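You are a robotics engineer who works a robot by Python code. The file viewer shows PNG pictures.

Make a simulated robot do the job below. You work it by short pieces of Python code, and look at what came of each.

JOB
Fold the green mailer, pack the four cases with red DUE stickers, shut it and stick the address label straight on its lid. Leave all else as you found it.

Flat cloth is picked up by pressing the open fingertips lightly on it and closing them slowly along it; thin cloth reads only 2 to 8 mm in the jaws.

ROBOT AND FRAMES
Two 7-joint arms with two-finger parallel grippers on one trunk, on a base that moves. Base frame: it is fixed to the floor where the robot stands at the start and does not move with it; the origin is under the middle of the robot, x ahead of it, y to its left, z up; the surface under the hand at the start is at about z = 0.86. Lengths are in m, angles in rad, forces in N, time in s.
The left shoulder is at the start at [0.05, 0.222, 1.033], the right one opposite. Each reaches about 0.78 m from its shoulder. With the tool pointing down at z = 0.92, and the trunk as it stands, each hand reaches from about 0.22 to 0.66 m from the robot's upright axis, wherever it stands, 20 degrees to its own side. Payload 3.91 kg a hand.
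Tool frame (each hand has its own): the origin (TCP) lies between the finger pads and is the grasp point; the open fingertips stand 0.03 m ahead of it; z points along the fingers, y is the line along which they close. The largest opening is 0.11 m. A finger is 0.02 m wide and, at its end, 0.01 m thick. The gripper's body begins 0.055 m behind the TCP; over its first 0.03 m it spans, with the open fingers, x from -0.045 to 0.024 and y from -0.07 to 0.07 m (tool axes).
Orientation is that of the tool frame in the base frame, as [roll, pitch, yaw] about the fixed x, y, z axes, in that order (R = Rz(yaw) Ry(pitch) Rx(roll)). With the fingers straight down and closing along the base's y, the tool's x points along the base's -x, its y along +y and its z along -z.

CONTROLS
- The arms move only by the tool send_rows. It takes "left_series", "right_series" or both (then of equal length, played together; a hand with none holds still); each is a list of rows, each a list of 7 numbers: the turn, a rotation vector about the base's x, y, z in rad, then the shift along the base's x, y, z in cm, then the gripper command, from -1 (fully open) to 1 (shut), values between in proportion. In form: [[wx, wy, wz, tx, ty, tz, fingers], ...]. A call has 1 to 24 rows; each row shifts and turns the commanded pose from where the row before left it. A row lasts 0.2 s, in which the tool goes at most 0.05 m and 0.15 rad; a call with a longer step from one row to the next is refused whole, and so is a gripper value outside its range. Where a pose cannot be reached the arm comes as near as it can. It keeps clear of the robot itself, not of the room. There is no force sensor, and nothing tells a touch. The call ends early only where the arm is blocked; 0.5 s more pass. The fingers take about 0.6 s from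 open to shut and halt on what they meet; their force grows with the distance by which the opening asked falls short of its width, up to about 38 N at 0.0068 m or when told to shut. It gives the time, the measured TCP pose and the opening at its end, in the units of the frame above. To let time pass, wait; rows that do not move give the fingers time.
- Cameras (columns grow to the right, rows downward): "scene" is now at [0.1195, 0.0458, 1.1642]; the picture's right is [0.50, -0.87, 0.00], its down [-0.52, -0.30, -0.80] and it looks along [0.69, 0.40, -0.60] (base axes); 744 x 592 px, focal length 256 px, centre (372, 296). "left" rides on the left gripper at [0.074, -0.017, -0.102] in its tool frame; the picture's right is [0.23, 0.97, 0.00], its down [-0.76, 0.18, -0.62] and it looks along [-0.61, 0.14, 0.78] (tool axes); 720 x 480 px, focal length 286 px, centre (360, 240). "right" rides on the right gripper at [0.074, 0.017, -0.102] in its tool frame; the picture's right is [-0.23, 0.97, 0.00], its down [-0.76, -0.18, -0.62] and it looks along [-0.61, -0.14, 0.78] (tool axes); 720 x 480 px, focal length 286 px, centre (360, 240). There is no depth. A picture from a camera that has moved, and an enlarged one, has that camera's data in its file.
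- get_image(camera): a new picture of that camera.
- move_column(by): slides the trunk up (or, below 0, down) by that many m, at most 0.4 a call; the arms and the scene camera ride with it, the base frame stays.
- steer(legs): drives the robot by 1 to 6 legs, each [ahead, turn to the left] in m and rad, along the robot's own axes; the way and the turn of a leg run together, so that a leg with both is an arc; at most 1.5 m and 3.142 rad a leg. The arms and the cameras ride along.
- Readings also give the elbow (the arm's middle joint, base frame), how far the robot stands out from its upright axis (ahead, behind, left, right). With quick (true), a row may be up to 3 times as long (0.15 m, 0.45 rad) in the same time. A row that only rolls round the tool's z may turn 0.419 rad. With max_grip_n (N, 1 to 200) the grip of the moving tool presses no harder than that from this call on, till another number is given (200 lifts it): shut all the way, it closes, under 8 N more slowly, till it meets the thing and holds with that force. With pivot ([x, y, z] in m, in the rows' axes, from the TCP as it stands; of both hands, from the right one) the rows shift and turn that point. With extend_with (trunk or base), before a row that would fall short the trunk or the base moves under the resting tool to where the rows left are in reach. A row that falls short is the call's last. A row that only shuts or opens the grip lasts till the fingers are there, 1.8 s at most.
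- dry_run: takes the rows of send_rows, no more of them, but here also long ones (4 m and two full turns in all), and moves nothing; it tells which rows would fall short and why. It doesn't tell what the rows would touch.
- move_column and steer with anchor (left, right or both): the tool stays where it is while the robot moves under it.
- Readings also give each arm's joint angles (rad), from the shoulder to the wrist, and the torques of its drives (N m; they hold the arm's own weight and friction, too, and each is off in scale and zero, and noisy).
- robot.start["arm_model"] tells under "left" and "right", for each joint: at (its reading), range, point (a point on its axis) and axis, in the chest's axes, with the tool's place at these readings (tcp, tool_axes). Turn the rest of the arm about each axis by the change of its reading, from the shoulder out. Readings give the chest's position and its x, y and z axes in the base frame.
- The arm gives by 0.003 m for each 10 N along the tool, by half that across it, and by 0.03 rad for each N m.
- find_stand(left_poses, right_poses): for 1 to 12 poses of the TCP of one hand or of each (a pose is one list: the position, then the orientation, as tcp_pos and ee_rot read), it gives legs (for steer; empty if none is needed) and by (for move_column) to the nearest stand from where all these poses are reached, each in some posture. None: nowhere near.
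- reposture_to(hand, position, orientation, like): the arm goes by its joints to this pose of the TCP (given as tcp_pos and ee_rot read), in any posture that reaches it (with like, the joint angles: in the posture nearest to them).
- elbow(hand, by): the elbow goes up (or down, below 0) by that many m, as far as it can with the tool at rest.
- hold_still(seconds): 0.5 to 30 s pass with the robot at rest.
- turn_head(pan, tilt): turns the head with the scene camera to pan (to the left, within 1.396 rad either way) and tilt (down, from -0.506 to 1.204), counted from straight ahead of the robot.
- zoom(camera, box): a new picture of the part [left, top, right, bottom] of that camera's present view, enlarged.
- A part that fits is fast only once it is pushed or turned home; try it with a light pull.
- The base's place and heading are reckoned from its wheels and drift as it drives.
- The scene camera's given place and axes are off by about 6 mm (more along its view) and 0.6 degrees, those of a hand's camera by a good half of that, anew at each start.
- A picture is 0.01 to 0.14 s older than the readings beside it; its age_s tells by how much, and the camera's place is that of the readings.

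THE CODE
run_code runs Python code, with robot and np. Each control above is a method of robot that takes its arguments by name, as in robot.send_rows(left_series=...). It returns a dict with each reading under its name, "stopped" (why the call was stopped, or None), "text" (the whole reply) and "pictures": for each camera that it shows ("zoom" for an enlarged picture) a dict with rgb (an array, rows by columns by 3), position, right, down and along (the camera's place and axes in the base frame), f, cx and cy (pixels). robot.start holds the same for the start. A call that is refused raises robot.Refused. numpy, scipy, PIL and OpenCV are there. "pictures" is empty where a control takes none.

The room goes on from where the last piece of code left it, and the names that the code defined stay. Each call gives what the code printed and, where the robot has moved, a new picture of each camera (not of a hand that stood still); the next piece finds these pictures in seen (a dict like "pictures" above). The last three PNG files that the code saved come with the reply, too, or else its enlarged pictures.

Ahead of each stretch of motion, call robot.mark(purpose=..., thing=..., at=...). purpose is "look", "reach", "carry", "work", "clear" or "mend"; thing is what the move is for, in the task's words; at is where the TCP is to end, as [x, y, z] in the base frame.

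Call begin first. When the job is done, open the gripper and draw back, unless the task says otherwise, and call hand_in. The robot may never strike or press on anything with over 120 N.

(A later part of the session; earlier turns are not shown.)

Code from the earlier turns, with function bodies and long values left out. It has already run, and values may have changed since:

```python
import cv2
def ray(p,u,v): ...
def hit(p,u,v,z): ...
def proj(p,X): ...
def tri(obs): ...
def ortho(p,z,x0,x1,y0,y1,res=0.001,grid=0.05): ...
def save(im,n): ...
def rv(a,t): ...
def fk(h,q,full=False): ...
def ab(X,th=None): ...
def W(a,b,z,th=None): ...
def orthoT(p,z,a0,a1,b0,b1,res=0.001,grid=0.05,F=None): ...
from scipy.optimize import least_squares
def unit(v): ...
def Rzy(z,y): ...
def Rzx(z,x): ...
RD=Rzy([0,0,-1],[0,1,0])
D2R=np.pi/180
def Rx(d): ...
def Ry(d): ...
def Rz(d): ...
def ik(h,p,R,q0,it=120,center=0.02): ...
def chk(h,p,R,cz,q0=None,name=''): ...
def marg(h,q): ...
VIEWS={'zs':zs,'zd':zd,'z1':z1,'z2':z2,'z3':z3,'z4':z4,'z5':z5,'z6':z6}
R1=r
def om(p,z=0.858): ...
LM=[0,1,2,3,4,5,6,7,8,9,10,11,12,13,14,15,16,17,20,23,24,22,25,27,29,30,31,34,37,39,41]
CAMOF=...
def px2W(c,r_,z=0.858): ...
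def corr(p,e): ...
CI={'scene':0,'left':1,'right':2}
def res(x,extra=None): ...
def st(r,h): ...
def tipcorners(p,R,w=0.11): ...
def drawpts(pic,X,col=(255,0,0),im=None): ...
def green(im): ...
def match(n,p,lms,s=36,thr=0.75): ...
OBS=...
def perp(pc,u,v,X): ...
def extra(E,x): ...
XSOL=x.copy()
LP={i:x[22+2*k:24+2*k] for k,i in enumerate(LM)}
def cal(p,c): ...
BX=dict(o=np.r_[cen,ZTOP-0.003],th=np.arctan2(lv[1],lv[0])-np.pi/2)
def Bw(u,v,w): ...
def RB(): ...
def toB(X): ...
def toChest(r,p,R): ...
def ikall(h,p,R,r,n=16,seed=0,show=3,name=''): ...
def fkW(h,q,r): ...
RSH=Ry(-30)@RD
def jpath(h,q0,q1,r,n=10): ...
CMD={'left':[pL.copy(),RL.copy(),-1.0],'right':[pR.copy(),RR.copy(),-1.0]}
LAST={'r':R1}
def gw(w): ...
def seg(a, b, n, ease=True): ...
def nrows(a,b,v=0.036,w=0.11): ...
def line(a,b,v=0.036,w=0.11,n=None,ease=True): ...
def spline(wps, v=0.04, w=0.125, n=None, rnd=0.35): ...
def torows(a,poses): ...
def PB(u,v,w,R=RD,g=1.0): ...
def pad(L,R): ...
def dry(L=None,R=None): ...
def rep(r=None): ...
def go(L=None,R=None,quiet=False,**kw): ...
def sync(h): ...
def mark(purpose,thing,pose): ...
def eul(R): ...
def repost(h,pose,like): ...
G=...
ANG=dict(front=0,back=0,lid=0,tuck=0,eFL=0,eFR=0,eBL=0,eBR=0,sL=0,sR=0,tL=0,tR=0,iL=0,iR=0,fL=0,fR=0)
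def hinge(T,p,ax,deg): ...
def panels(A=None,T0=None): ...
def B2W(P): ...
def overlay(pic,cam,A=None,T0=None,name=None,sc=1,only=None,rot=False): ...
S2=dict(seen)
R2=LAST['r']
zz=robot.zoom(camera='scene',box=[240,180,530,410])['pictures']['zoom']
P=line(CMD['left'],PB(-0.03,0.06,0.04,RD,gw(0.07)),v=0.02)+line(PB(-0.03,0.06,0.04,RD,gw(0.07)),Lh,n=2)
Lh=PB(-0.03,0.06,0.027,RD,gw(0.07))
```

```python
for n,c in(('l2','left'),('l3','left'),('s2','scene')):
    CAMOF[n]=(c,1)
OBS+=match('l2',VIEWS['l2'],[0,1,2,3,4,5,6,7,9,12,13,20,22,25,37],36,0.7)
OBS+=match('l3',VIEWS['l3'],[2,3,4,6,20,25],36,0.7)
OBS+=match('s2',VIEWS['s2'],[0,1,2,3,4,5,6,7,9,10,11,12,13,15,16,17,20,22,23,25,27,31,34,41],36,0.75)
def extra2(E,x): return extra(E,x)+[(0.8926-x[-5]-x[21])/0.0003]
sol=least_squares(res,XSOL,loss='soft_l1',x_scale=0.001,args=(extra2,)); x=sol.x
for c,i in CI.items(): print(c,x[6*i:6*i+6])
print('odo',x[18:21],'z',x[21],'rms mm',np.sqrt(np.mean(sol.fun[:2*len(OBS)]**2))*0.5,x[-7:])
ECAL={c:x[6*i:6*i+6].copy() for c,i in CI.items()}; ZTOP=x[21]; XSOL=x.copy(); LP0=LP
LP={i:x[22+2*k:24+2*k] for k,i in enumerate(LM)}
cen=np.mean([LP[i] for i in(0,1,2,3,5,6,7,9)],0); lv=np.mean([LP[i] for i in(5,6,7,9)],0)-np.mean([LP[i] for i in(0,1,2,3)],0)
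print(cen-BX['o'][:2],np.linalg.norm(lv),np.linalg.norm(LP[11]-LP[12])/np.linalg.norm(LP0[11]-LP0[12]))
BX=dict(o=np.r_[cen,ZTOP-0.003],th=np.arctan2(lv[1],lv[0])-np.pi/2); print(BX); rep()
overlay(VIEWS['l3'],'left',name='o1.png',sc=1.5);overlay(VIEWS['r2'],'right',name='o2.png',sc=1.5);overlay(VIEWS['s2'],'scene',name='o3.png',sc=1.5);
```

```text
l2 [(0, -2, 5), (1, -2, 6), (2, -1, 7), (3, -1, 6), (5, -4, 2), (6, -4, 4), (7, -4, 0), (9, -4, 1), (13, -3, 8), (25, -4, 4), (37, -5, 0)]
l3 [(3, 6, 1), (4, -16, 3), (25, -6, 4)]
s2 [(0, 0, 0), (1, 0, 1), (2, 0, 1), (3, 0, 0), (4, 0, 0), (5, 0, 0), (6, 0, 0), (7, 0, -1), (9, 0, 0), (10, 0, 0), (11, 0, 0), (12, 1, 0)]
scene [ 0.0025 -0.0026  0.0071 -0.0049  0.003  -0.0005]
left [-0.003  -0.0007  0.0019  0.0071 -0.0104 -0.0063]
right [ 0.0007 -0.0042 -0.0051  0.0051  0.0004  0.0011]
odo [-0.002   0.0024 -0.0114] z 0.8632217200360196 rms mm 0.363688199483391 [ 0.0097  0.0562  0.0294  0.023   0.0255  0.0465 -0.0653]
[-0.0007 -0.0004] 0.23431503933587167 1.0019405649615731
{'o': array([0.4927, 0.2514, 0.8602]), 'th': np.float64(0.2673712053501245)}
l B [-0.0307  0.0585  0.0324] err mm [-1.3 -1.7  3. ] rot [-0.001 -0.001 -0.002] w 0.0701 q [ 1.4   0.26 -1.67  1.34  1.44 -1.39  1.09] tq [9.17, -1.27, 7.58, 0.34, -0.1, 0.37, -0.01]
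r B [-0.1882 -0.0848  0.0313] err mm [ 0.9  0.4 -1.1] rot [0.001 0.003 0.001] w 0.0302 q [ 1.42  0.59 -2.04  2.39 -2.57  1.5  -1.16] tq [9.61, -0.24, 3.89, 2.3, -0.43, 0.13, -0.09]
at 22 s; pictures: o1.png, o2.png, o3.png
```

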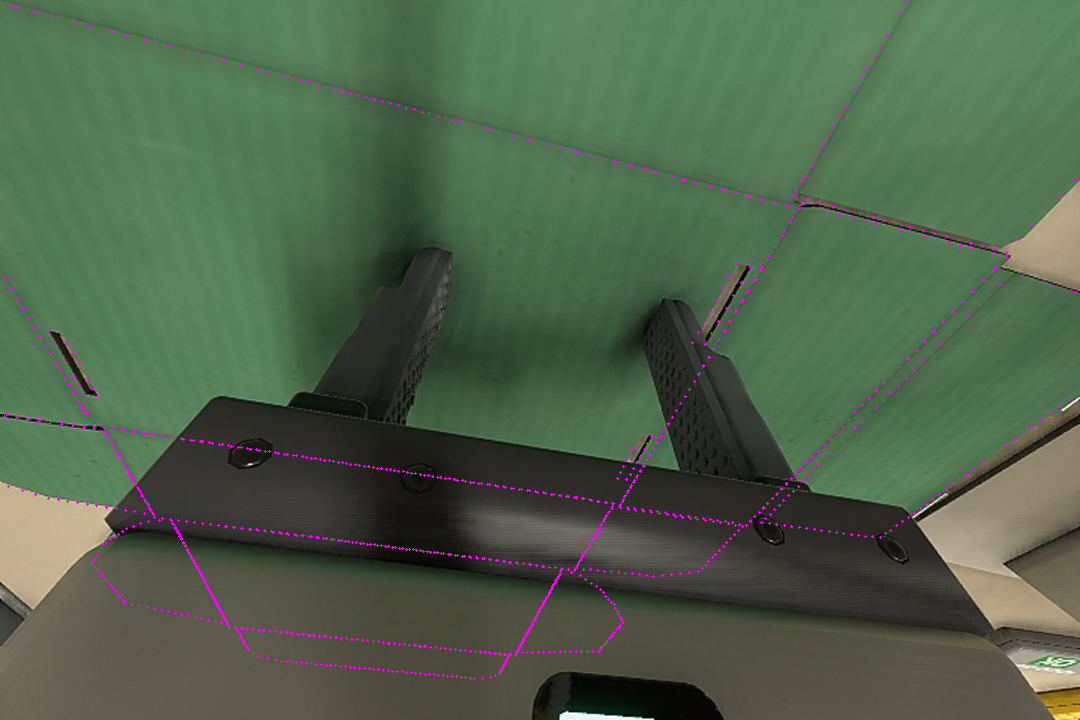

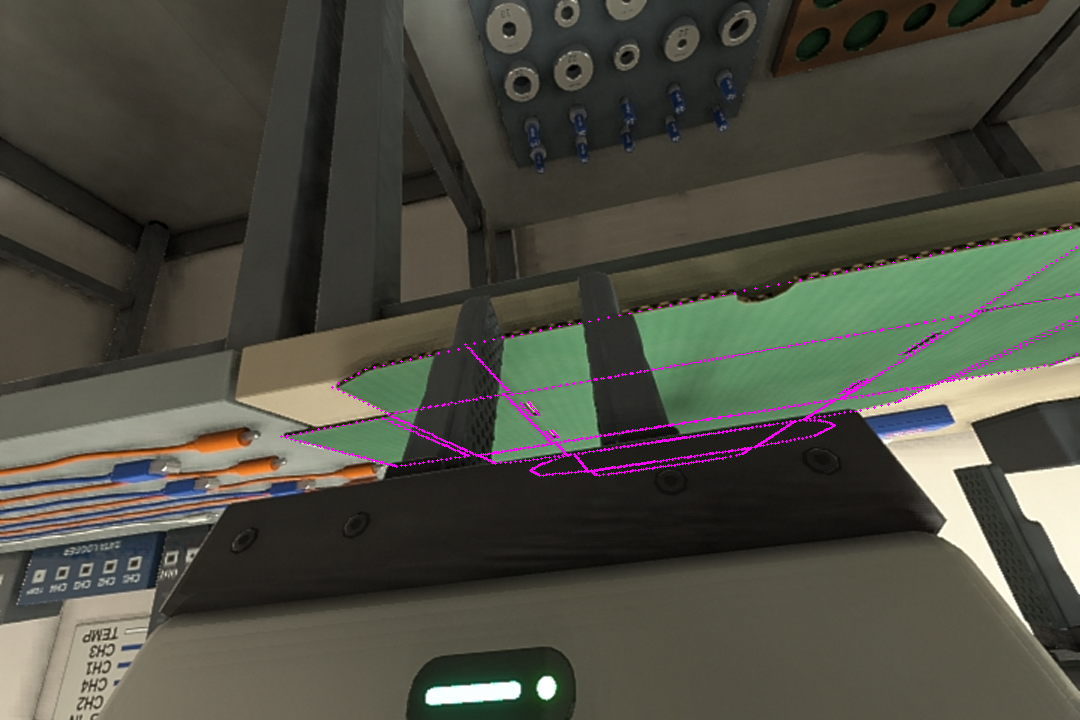

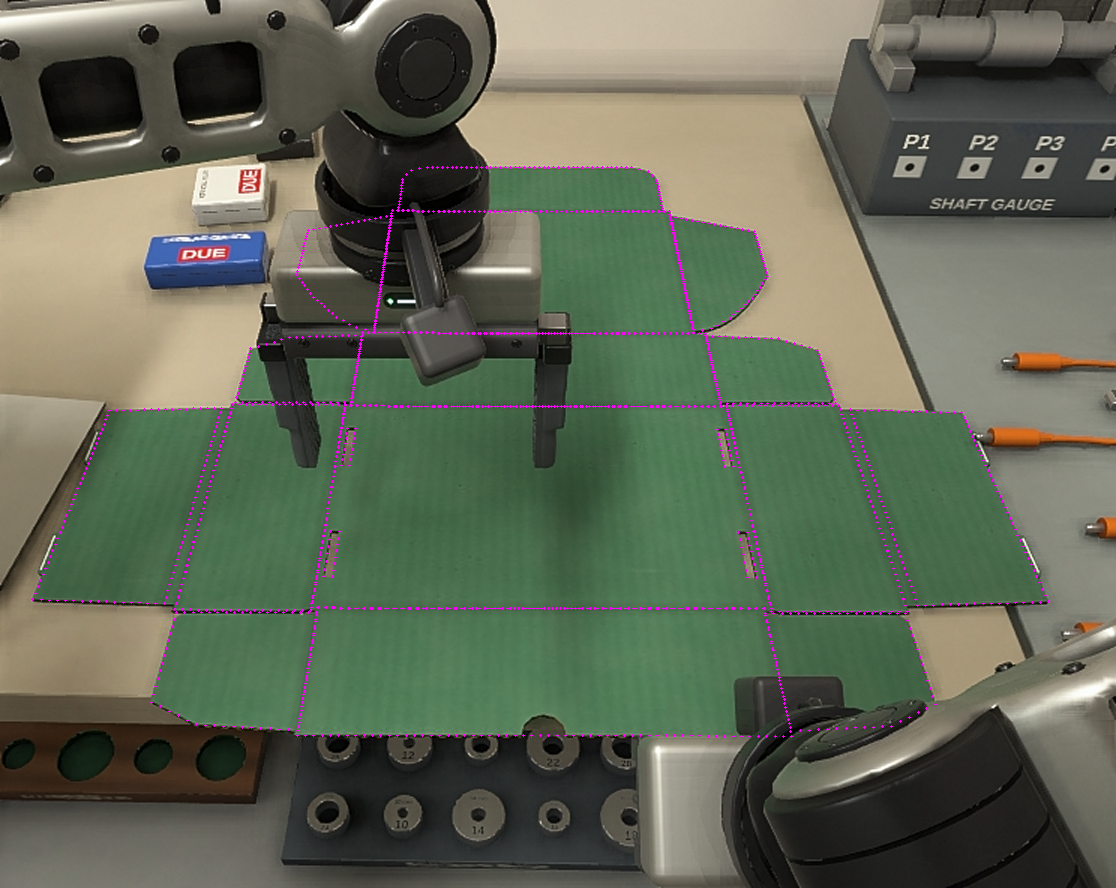

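```python
def atE(E,R,loc,g):  # pose whose tool-frame point loc is at box point E
    E=np.array(E,float)-R@np.array(loc); return PB(*E,R,g)
g3=gw(0.03); EL=(-0.01,0,0.0294)
def fw(th,r=0.064,v=-0.085): return atE([-G['d']-r*np.cos(th*D2R),v,0.003+r*np.sin(th*D2R)],RSH,EL,g3)
P=line(CMD['right'],atE([-0.157,-0.085,-0.009],RSH,EL,g3),n=2,ease=False)+[atE([-0.146,-0.085,-0.010],RSH,EL,g3)]
P+=[fw(0,0.066),fw(12,0.065)]+[fw(t) for t in (24,36,48,60,72,83,93,100,105)]
Lh=PB(-0.03,0.06,0.028,RD,gw(0.07))
dry(R=P)
mark('work','fold the front wall of the green mailer up',P[-1])
go(L=[Lh],R=P)
im=robot.get_image(camera='left')['pictures']['left']; overlay(im,'left',dict(front=107),name='o1.png',sc=1.5,only=['front','eFL','eFR','base']);
```

```text
every row is in reach
l B [-0.0292  0.0594  0.0323] err mm [ 0.8 -0.6  4.3] rot [ 0.001 -0.007 -0.001] w 0.07 q [ 1.4   0.26 -1.67  1.34  1.43 -1.39  1.09] tq [8.17, -0.49, 5.8, 1.98, 0.92, -0.11, -0.01]
r B [-0.0868 -0.0855  0.0854] err mm [-1.6 -0.5  0.1] rot [0.002 0.009 0.006] w 0.0298 q [ 1.59  0.63 -1.89  2.14 -2.26  1.32 -1.48] tq [12.1, -0.55, 5.62, -1.03, -1.03, -0.02, -0.07]
at 25 s; pictures: scene, right, o1.png
```

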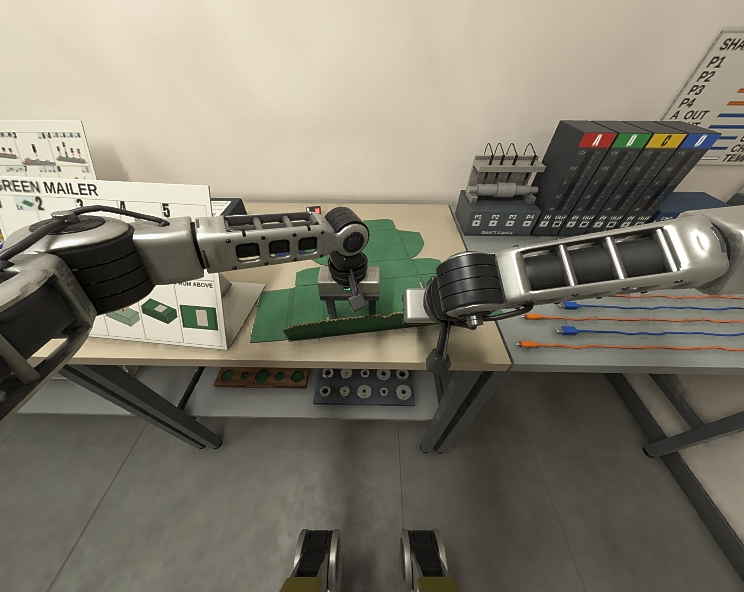

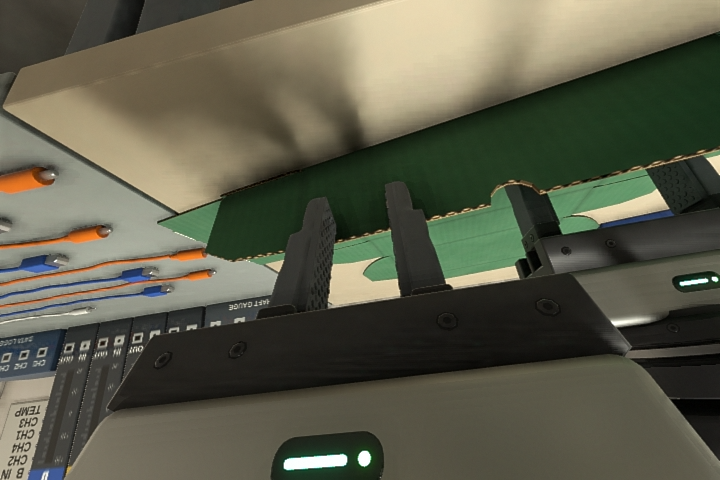

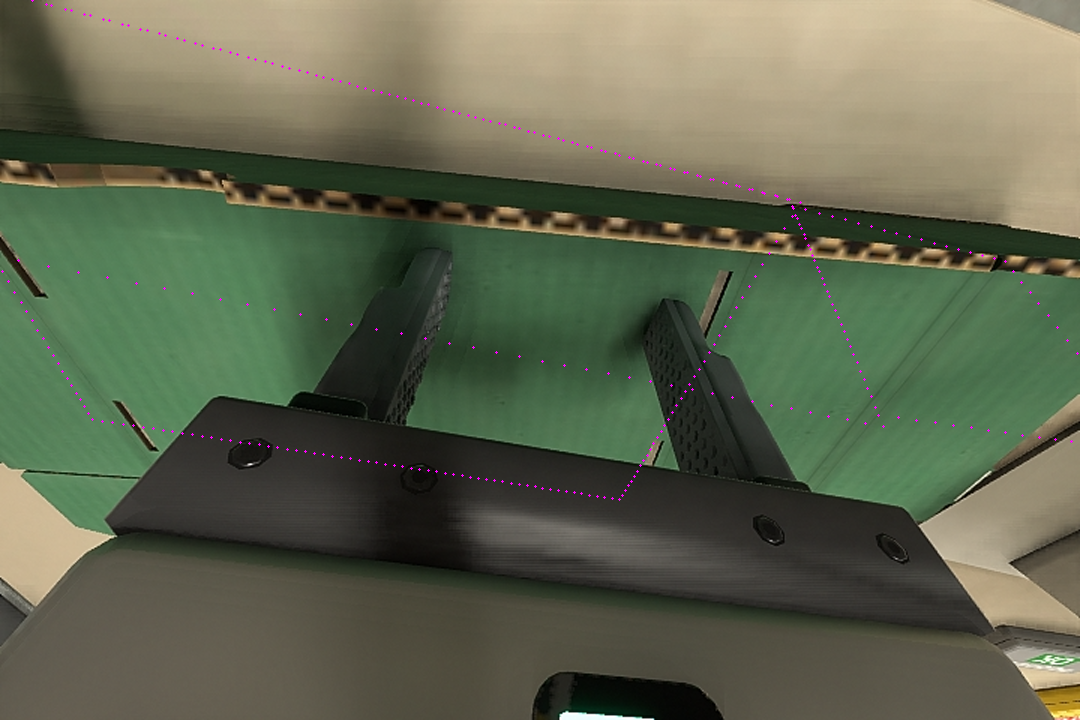

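```python
zz=robot.zoom(camera='scene',box=[230,200,470,390])['pictures']['zoom']
pl=robot.get_image(camera='left')['pictures']['left']; pr=seen['right']
save(zz['rgb'],'o1.png'); save(pl['rgb'],'o2.png')
zr=robot.zoom(camera='right',box=[130,120,430,320])['pictures']['zoom']; save(zr['rgb'],'o3.png')
```

```text
at 25 s; pictures: o1.png, o2.png, o3.png
```

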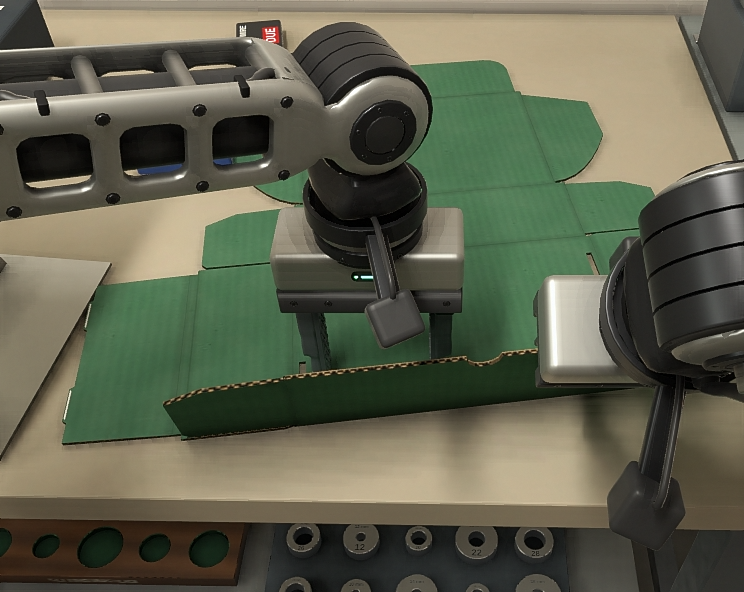

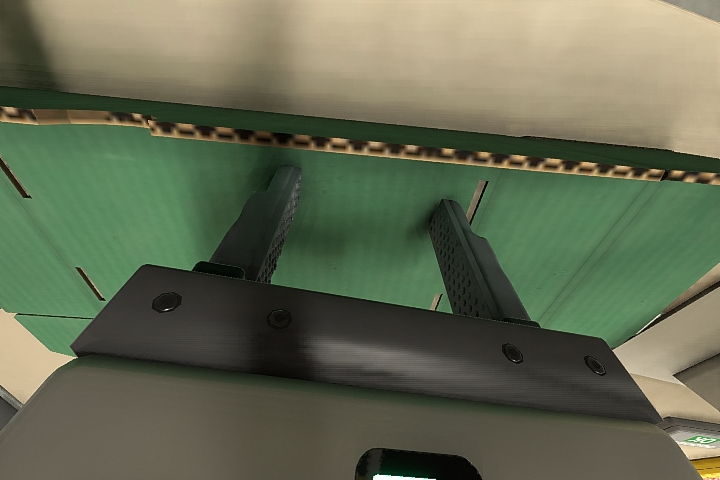

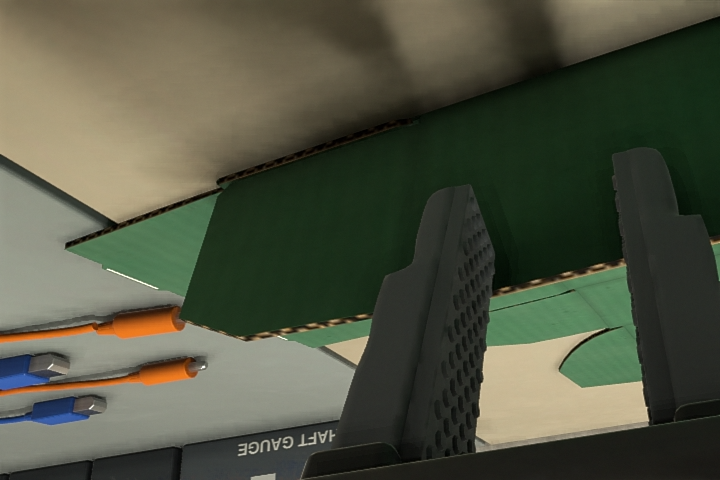

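```python
def frames(A=None,T0=None):
    a=dict(ANG); a.update(A or {}); g=G; t=g['t']; I=np.eye(4) if T0 is None else T0; d,H=g['d'],g['H']; F={'base':I}
    F['front']=hinge(I,[-d,0,t],[0,1,0],a['front']); F['back']=hinge(I,[d,0,t],[0,-1,0],a['back'])
    F['lid']=hinge(F['back'],[d+H,0,t],[0,-1,0],a['lid']); F['tuck']=hinge(F['lid'],[d+H+g['lid'],0,t],[0,-1,0],a['tuck'])
    for s,S in((1,'L'),(-1,'R')):
        F['eF'+S]=hinge(F['front'],[0,s*g['ev'],t],[s,0,0],a['eF'+S]); F['eB'+S]=hinge(F['back'],[0,s*g['ev'],t],[s,0,0],a['eB'+S])
        F['s'+S]=hinge(I,[0,s*g['sv'],t],[s,0,0],a['s'+S]); F['t'+S]=hinge(F['s'+S],[0,s*(g['sv']+g['sH']),t],[s,0,0],a['t'+S])
        F['i'+S]=hinge(F['t'+S],[0,s*(g['sv']+g['sH']+g['strip']),t],[s,0,0],a['i'+S]); F['f'+S]=hinge(F['lid'],[0,s*g['lv'],t],[s,0,0],a['f'+S])
    return F
def T0of(A):
    T=np.eye(4); T[:3,:3]=Rz(A.get('yaw',0))@Ry(-A.get('pitch',0))@Rx(A.get('roll',0)); T[:3,3]=np.array([A.get('du',0),A.get('dv',0),A.get('dw',0)])/1000; return T
def fit(obs,free,A0=None,show=True):
    A0=dict(ANG,**(A0 or {}))
    def f(x):
        A=dict(A0,**dict(zip(free,x))); F=frames(A,T0of(A)); out=[]
        for pic,cam,L in obs:
            pc=cal(pic,cam)
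            for n,loc,uv in L:
                X=B2W((F[n]@np.r_[loc[0],loc[1],loc[2] if len(loc)>2 else 0.003,1])[:3]); out+=list(perp(pc,uv[0],uv[1],X)*1000)
        return np.array(out)
    s=least_squares(f,[A0.get(k,0) for k in free],loss='soft_l1'); A=dict(A0,**dict(zip(free,s.x)))
    if show: print({k:round(float(A[k]),1) for k in free},'res mm',np.round(np.linalg.norm(s.fun.reshape(-1,2),axis=1),1))
    return A
def rebase(A):
    BX['o']=Bw(A.get('du',0)/1000,A.get('dv',0)/1000,0); BX['th']+=A.get('yaw',0)*D2R
    for k in ANG: ANG[k]=A.get(k,ANG[k])
BX0=dict(o=BX['o'].copy(),th=BX['th'])
obs=[(zz,'scene',[('iL',(-.0735,.2745),(62,442)),('iL',(.0735,.2745),(99,285)),('fR',(.279,-.176),(587,101)),('lid',(.3065,-.112),(521,92)),('eBL',(.135,.195),(205,226)),('eFL',(-.135,.195),(165,401)),('front',(-.1525,.011),(466,356))]),
(pl,'left',[('front',(-.1525,.120),(660,182)),('front',(-.1525,.011),(150,135)),('base',(.026,-.117),(79,267)),('base',(.058,-.117),(104,299)),('base',(-.058,.117),(484,181))]),
(zr,'right',[('iR',(-.0735,-.2745),(66,247)),('eFR',(-.135,-.195,0),(180,320))])]
A=fit(obs,['du','dv','yaw','front','eFL','eFR'],dict(front=85))
overlay(zz,'scene',A,T0of(A),name='o1.png',sc=1.5); overlay(pl,'left',A,T0of(A),name='o2.png',sc=1.5); overlay(zr,'right',A,T0of(A),name='o3.png',sc=1.5);
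```

```text
{'du': 20.6, 'dv': 4.8, 'yaw': 7.9, 'front': 77.5, 'eFL': -1.4, 'eFR': 3.4} res mm [0.8 1.6 0.7 2.3 1.3 2.3 1.9 0.6 0.8 0.4 1.3 0.8 3.9 4.1]
at 25 s; pictures: o1.png, o2.png, o3.png
```

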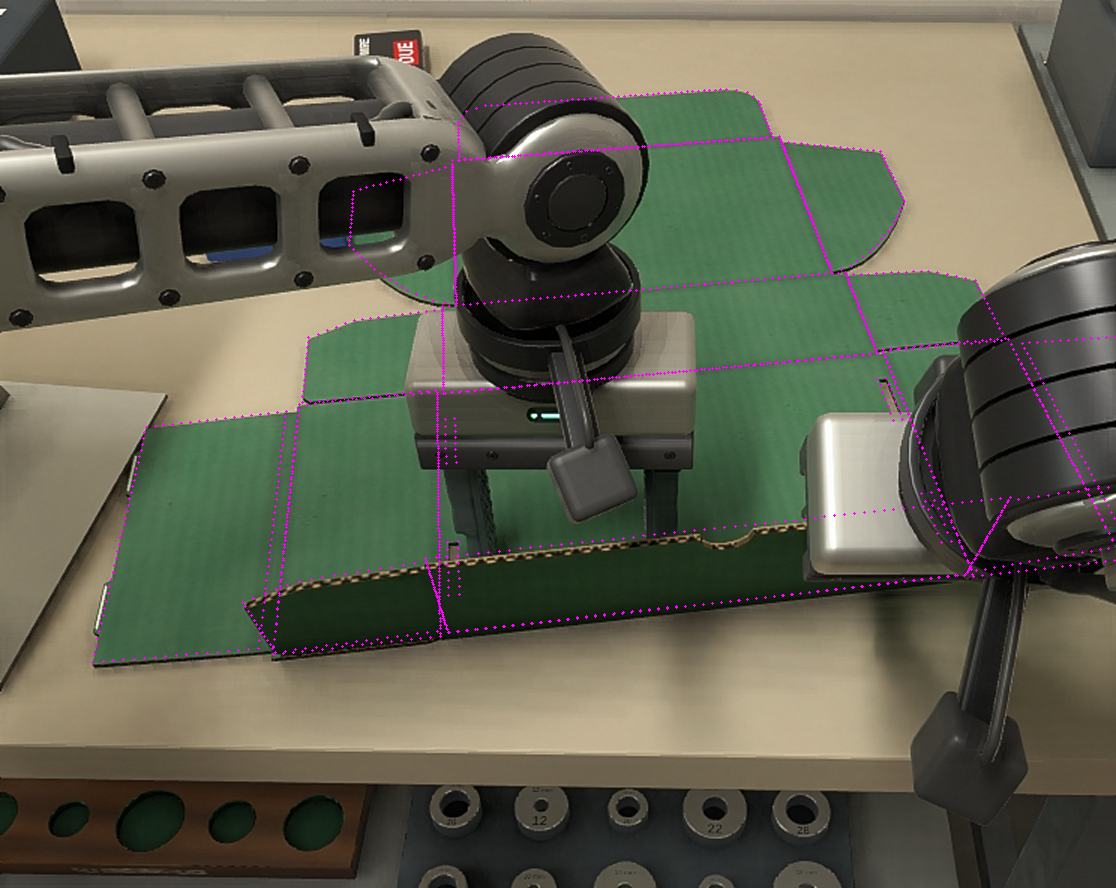

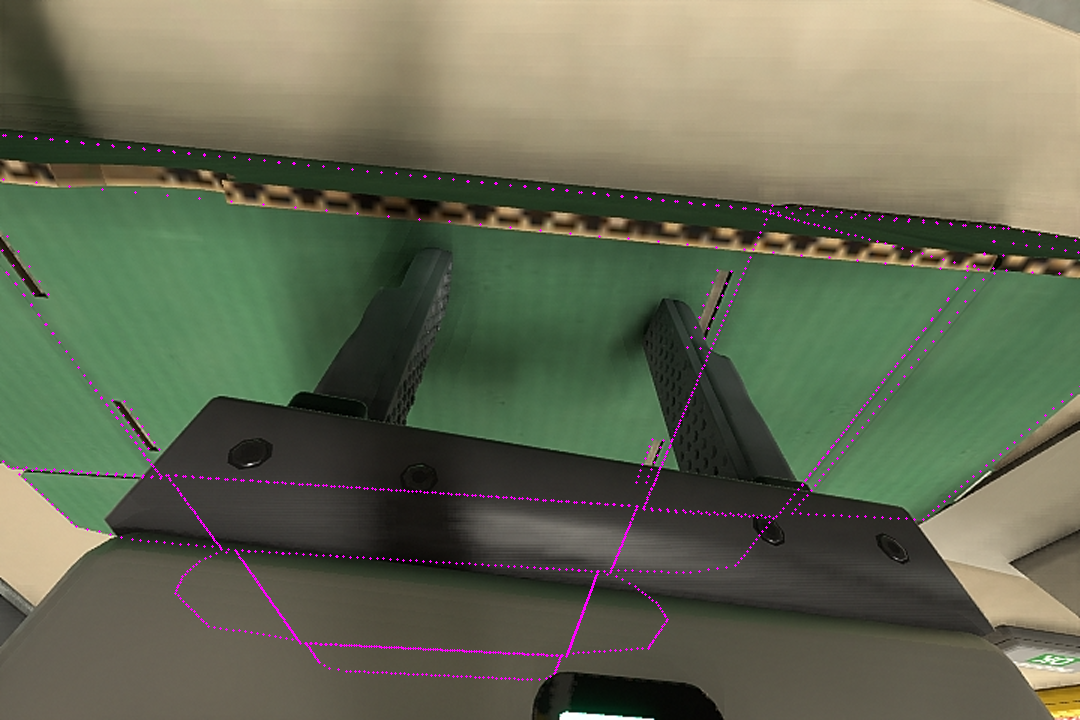

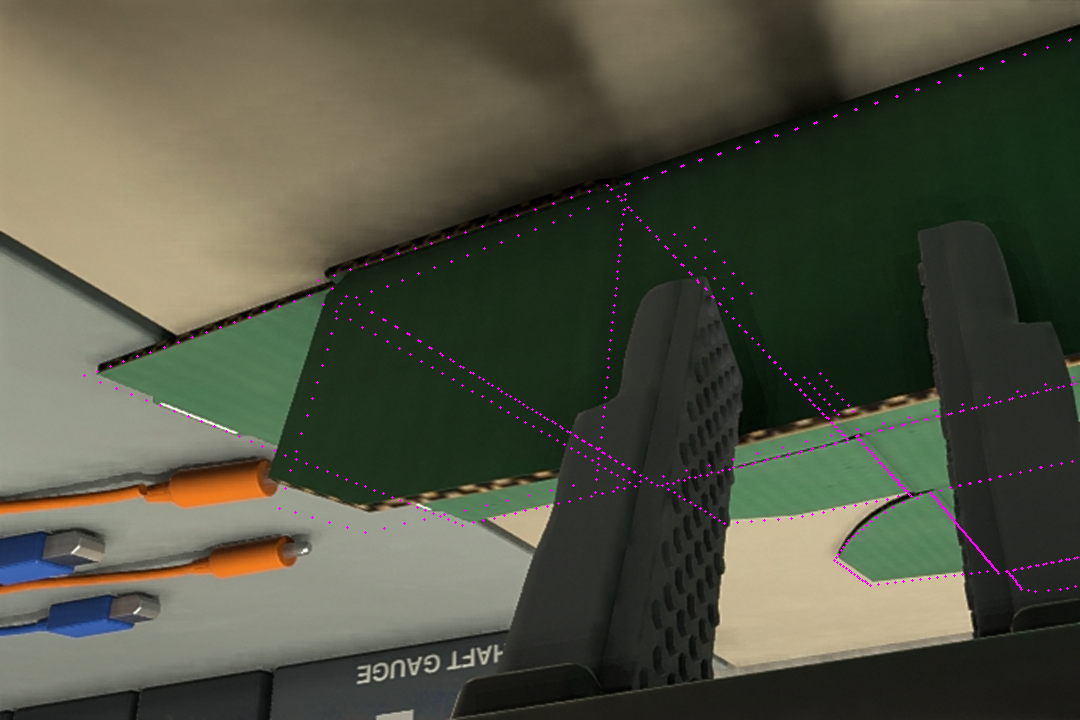

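```python
rebase(A); ANG['eFL']=ANG['eFR']=0
def tip(h,loc=(0,0,0.0294),meas=True):
    p,R=st(LAST['r'],h) if meas else CMD[h][:2]; return toB(p+R@np.array(loc))
print(tip('right',EL),tip('left'))
c=CMD['right']; tg=[c[0]+RB()@np.array([-0.045,0,-0.018]),c[1],c[2]]
mark('clear','front wall of the green mailer',tg)
go(R=line(c,tg,n=4))
zz=robot.zoom(camera='scene',box=[230,200,470,390])['pictures']['zoom']
pl=robot.get_image(camera='left')['pictures']['left']
overlay(zz,'scene',name='o1.png'); overlay(pl,'left',name='o2.png');
```

```text
[-0.0959 -0.0776  0.0647] [-0.0416  0.061   0.0029]
l B [-0.0418  0.061   0.0323] err mm [ 0.7 -0.7  4.3] rot [-0.    -0.005 -0.001] w 0.07 q [ 1.4   0.26 -1.67  1.34  1.43 -1.39  1.1 ] tq [8.19, -0.83, 5.74, 1.54, 0.7, -0.01, -0.02]
r B [-0.1628 -0.076   0.0662] err mm [-0.5 -1.7 -1.1] rot [0.001 0.002 0.   ] w 0.0301 q [ 1.53  0.66 -1.93  2.28 -2.38  1.38 -1.35] tq [10.53, -0.16, 4.68, 1.39, -0.4, -0.01, -0.1]
at 26 s; pictures: scene, right, o1.png, o2.png
```

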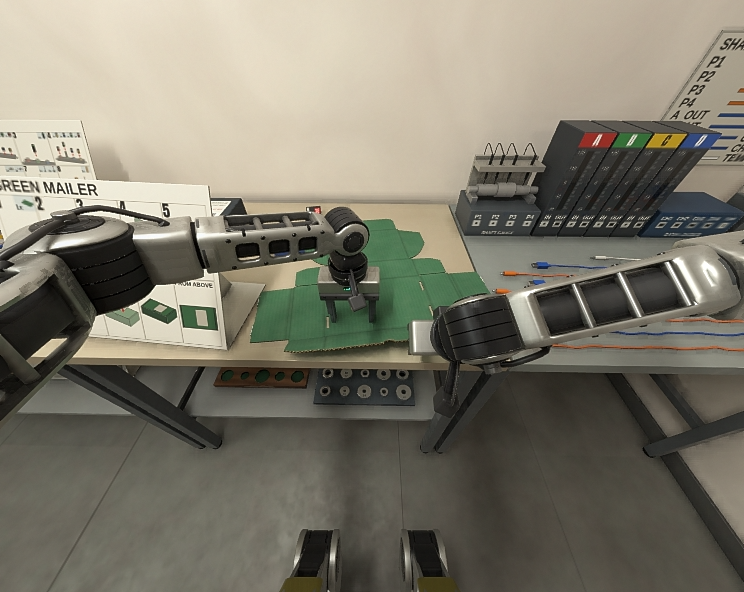

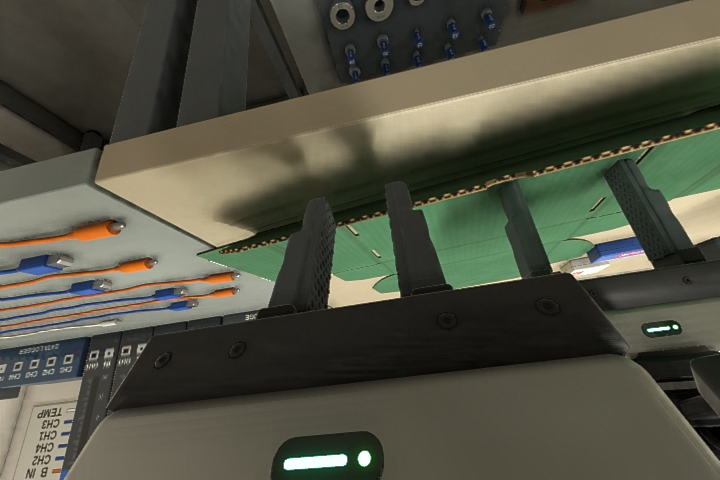

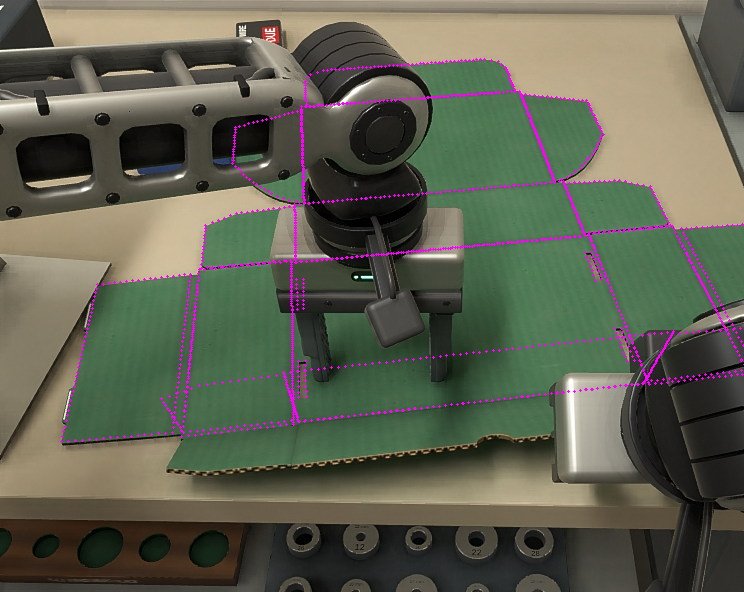

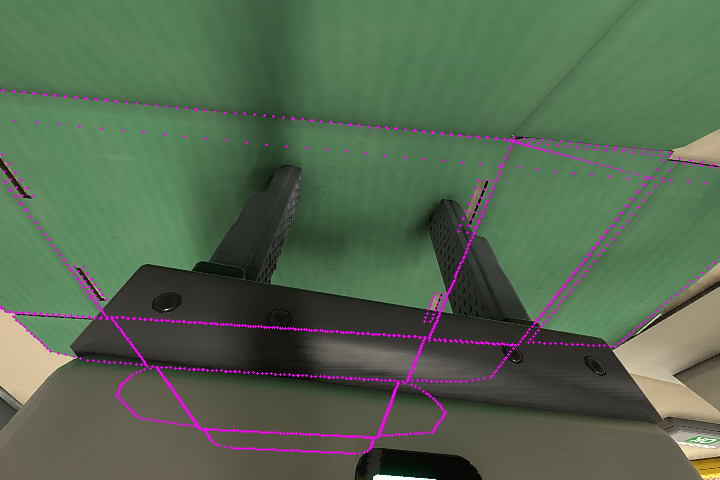

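```python
zr=robot.zoom(camera='right',box=[190,130,550,290])['pictures']['zoom']
A=fit([(zz,'scene',[('eFL',(-.135,.195),(167,468)),('front',(-.1525,.011),(478,441)),('front',(-.1525,-.011),(513,438))])],['front'],dict(front=40))
print(tip('right',EL)); E=tip('right',EL); print(np.degrees(np.arctan2(E[2]-.003,-(E[0]+G['d']))),np.hypot(E[2]-.003,E[0]+G['d']))
overlay(zr,'right',A,name='o1.png',sc=1.5,only=['front','eFR']);
```

```text
{'front': 35.3} res mm [1.5 1.6 0.7]
[-0.1397 -0.0792  0.0457]
34.89591536870861 0.0746036590462279
at 26 s; pictures: o1.png
```

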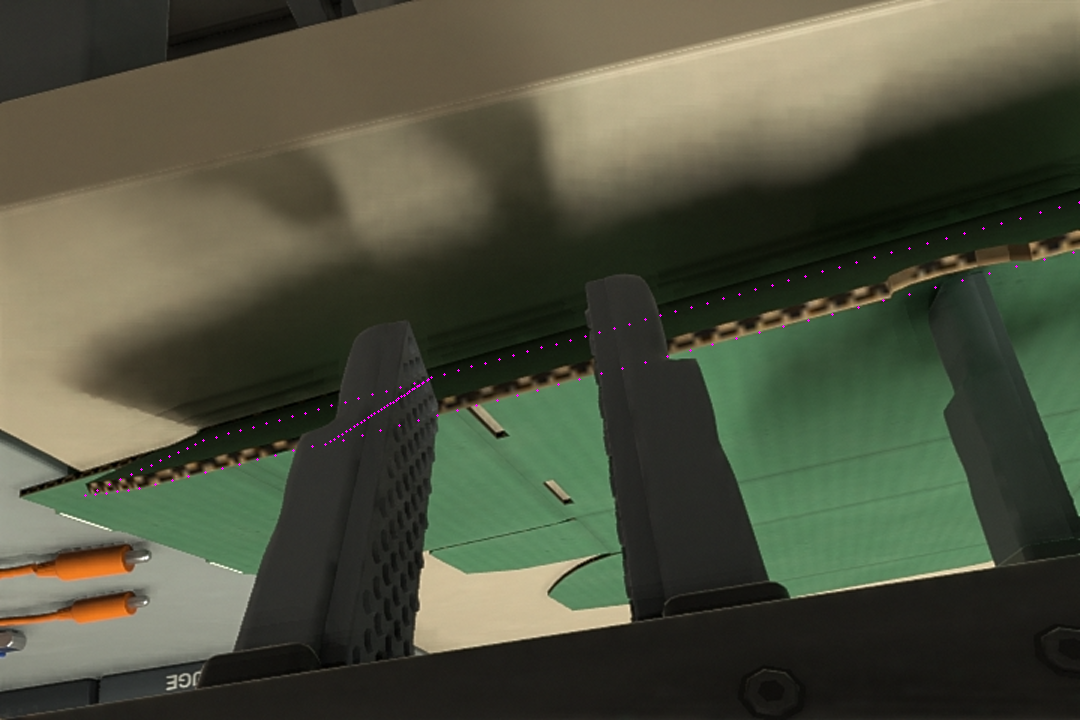

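```python
c=CMD['right']; tg=[c[0]+RB()@np.array([-0.022,0,-0.012]),c[1],c[2]]
mark('clear','front wall of the green mailer',tg)
go(R=line(c,tg,n=2))
zz=robot.zoom(camera='scene',box=[230,200,470,390])['pictures']['zoom']
overlay(zz,'scene',A,name='o1.png');
```

```text
l B [-0.0418  0.061   0.0323] err mm [ 0.7 -0.7  4.3] rot [-0.    -0.005 -0.001] w 0.07 q [ 1.4   0.26 -1.67  1.34  1.43 -1.39  1.1 ] tq [8.07, -0.86, 5.7, 1.49, 0.67, -0.04, -0.02]
r B [-0.1834 -0.0747  0.0535] err mm [ 0.9 -0.4 -1.8] rot [0.001 0.003 0.   ] w 0.0301 q [ 1.49  0.66 -1.97  2.33 -2.45  1.41 -1.3 ] tq [10.95, -0.12, 4.54, 1.97, -0.34, 0.18, -0.06]
at 27 s; pictures: scene, right, o1.png
```

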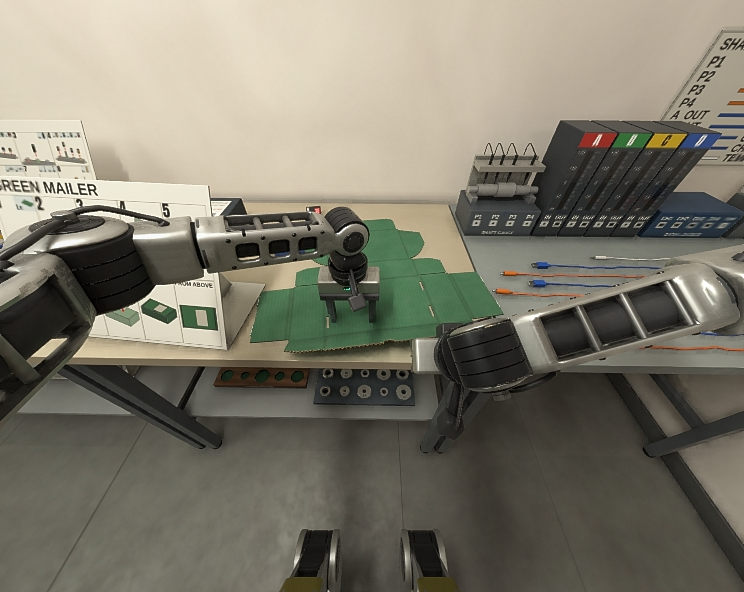

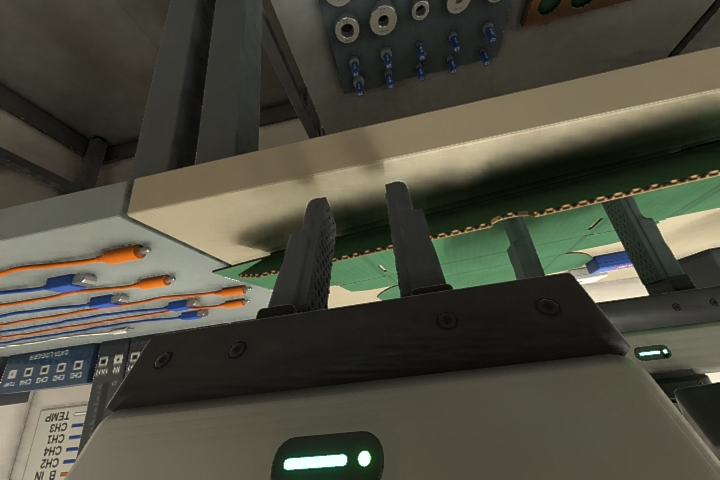

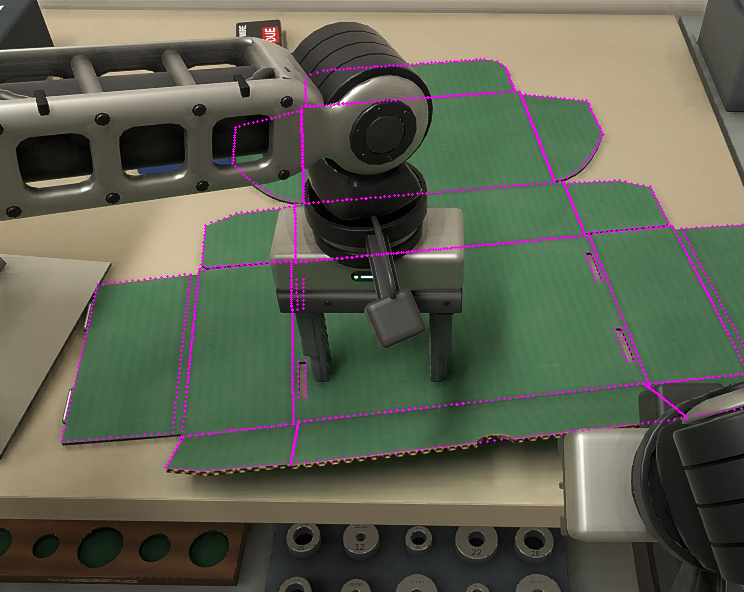

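```python
ANG['front']=35
def fw(th,tilt,r=0.062,v=-0.075): return atE([-G['d']-r*np.cos(th*D2R),v,0.003+r*np.sin(th*D2R)],Ry(-tilt)@RD,EL,g3)
c=CMD['left']; up=[c[0]+[0,0,0.018],c[1],c[2]]
Lh=PB(0.03,0.05,0.0245,RD,-1)
LPth=[up]+line(up,PB(0.03,0.05,0.044,RD,-1),n=4)+[PB(0.03,0.05,0.034,RD,-1),PB(0.03,0.05,0.029,RD,-1),Lh]
RP0=line(CMD['right'],fw(20,30,0.066),n=len(LPth))
RP1=[fw(t,np.interp(t,[30,130],[30,40])) for t in (32,45,58,71,84,97,109,119,126,130)]
dry(LPth,RP0+RP1)
mark('mend','hold the base of the green mailer more firmly',Lh); go(LPth,RP0)
mark('work','fold the front wall of the green mailer past upright',RP1[-1]); go(R=RP1)
zz=robot.zoom(camera='scene',box=[230,200,470,390])['pictures']['zoom']
pl=robot.get_image(camera='left')['pictures']['left']
overlay(zz,'scene',dict(front=133),name='o1.png'); overlay(pl,'left',dict(front=133),name='o2.png');
```

```text
every row is in reach
l B [0.0296 0.049  0.0331] err mm [-0.4 -1.   8.6] rot [-0.001 -0.004 -0.001] w 0.11 q [ 1.38  0.06 -1.61  0.83  1.46 -1.4   0.92] tq [7.35, -0.76, 3.7, 0.67, -0.04, 0.8, 0.03]
r B [-0.1633 -0.0765  0.0452] err mm [ 0.5 -1.5 -0.9] rot [-0.003  0.002 -0.002] w 0.0301 q [ 1.53  0.69 -2.01  2.26 -2.46  1.25 -1.46] tq [11.33, 0.15, 4.75, 1.33, -0.31, -0.05, -0.14]
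l B [0.0315 0.0482 0.0327] err mm [ 1.5 -1.8  8.2] rot [ 0.001 -0.01   0.009] w 0.1095 q [ 1.38  0.06 -1.61  0.82  1.46 -1.4   0.92] tq [7.01, -0.5, 3.17, 1.22, 0.29, 0.14, -0.15]
r B [-0.0648 -0.0743  0.0698] err mm [0.4 0.7 3.2] rot [-0.    -0.005  0.001] w 0.0301 q [ 1.55  0.62 -1.95  2.01 -2.52  1.13 -1.55] tq [11.2, -0.37, 4.55, 0.01, -0.39, 0.05, -0.12]
at 32 s; pictures: scene, right, left, o1.png, o2.png
```

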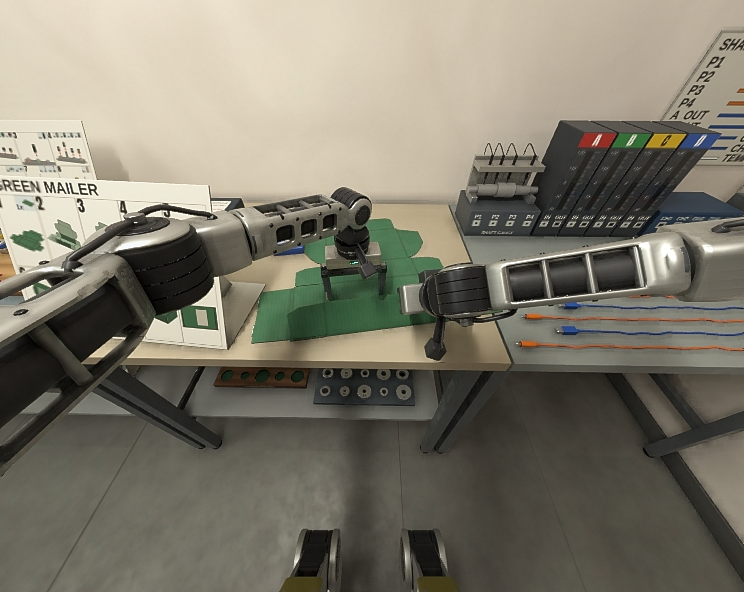

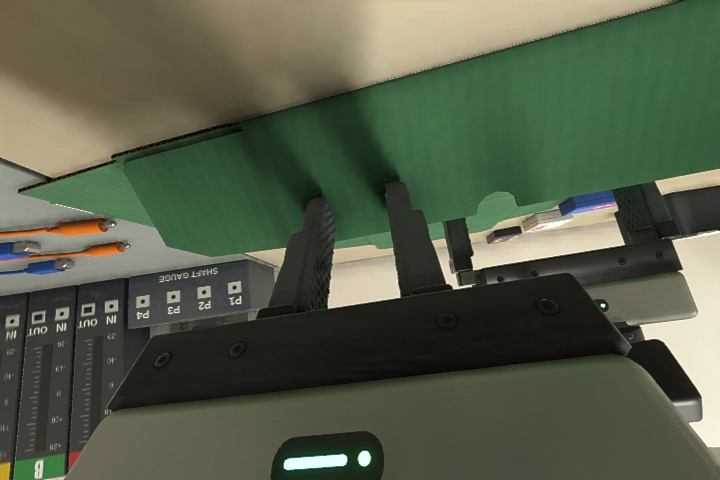

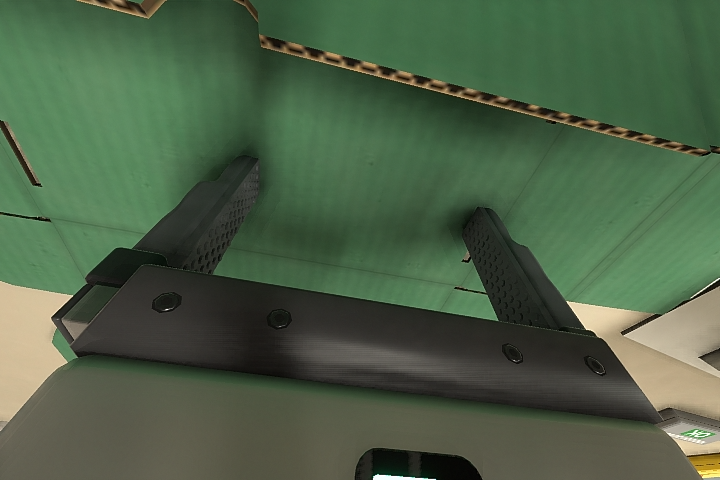

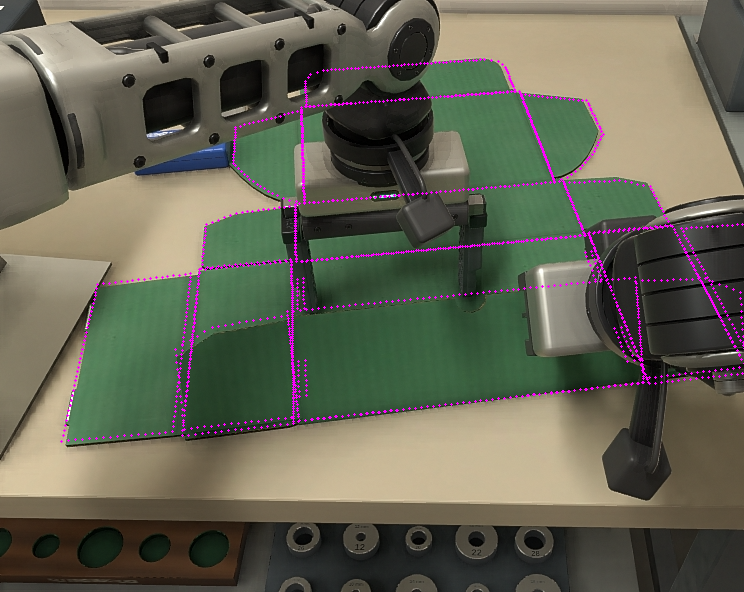

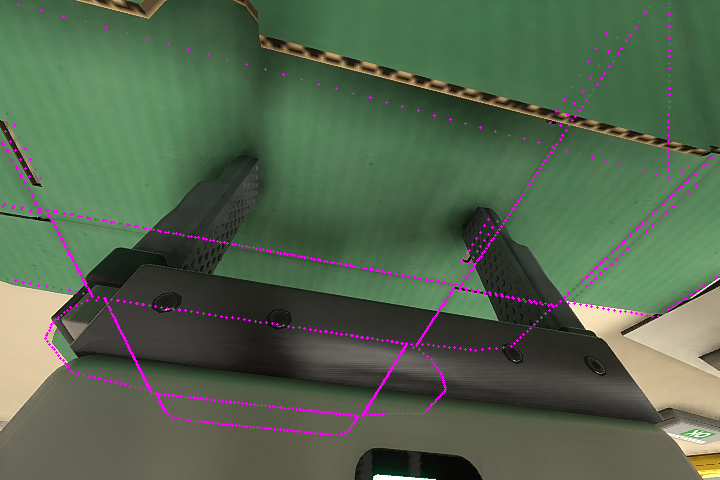

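```python
obs=[(zz,'scene',[('iL',(-.0735,.2745),(66,444)),('iL',(.0735,.2745),(99,287)),('fR',(.279,-.176),(584,100)),('lid',(.3065,-.112),(518,91))]),
(pl,'left',[('front',(-.1525,.120),(706,157)),('front',(-.1525,.011),(260,47)),('base',(.026,-.117),(2,122)),('base',(.058,-.117),(38,186)),('base',(.058,.117),(467,262))])]
A=fit(obs,['du','dv','yaw','front'],dict(front=130)); rebase(A)
P=[fw(t,np.interp(t,[30,130],[30,40]),0.062) for t in (120,106,92,78,68)]
mark('clear','front wall of the green mailer',P[-1]); go(R=P)
zz=robot.zoom(camera='scene',box=[230,200,470,390])['pictures']['zoom']
overlay(zz,'scene',dict(front=85),name='o1.png');
```

```text
{'du': 1.7, 'dv': -1.7, 'yaw': 0.8, 'front': 126.0} res mm [0.8 1.3 1.9 2.9 0.8 0.6 1.6 2.  1.7]
l B [0.0307 0.0495 0.0327] err mm [ 1.6 -1.9  8.2] rot [ 0.001 -0.008  0.009] w 0.1095 q [ 1.38  0.06 -1.61  0.82  1.46 -1.4   0.92] tq [7.03, -1.07, 3.02, 0.66, 0.13, 0.17, -0.14]
r B [-0.1258 -0.0749  0.0771] err mm [ 0.6  0.1 -2.3] rot [-0.001  0.001  0.003] w 0.0301 q [ 1.6   0.69 -1.97  2.2  -2.4   1.2  -1.55] tq [11.31, -0.75, 5.22, 0.5, -0.55, 0.09, -0.05]
at 34 s; pictures: scene, right, o1.png
```

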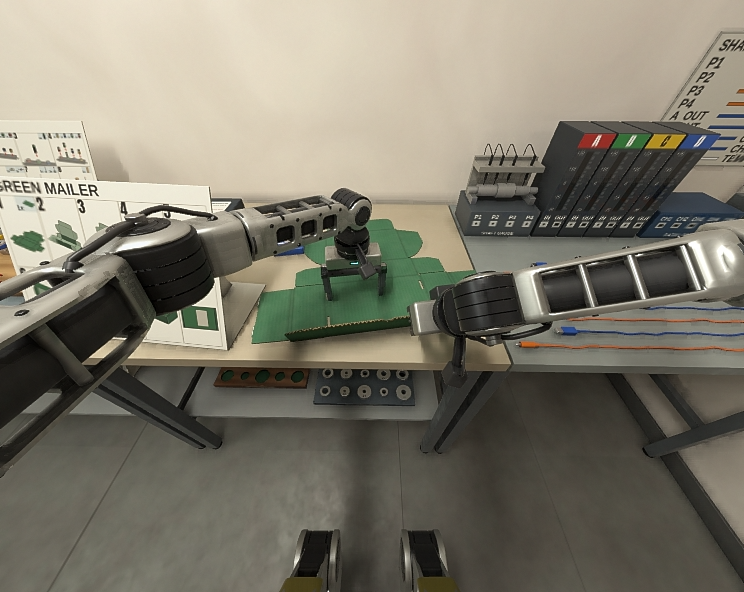

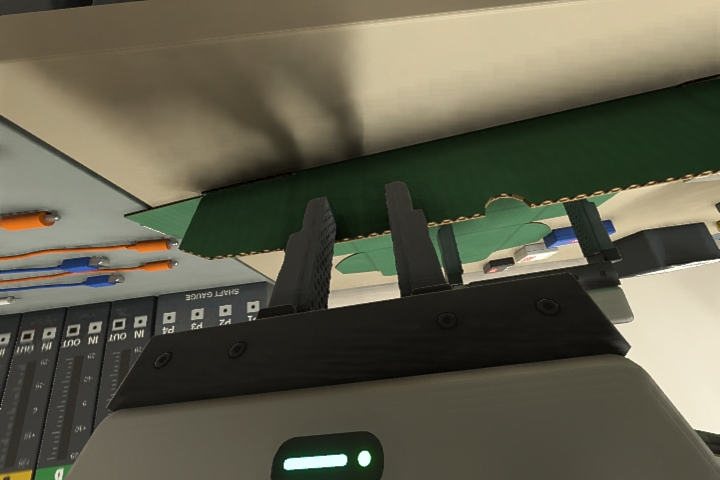

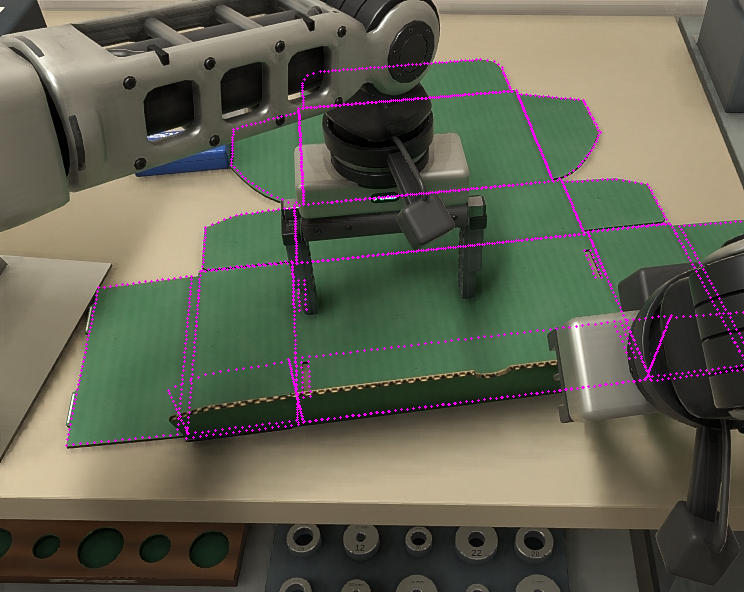

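```python
zr=robot.zoom(camera='right',box=[170,130,560,300])['pictures']['zoom']
A=fit([(zz,'scene',[('eFL',(-.135,.195),(169,418)),('front',(-.1525,.011),(476,372)),('front',(-.1525,-.011),(512,368))])],['front'],dict(front=70))
def pol(E): return np.degrees(np.arctan2(E[2]-.003,-(E[0]+G['d']))),np.hypot(E[2]-.003,E[0]+G['d'])
print(pol(tip('right',EL)))
overlay(zr,'right',A,name='o1.png',sc=1.5,only=['front','eFR']);
```

```text
{'front': 66.8} res mm [1.4 1.7 1.8]
(np.float64(67.65082322597438), np.float64(0.05966978198820731))
at 34 s; pictures: o1.png
```

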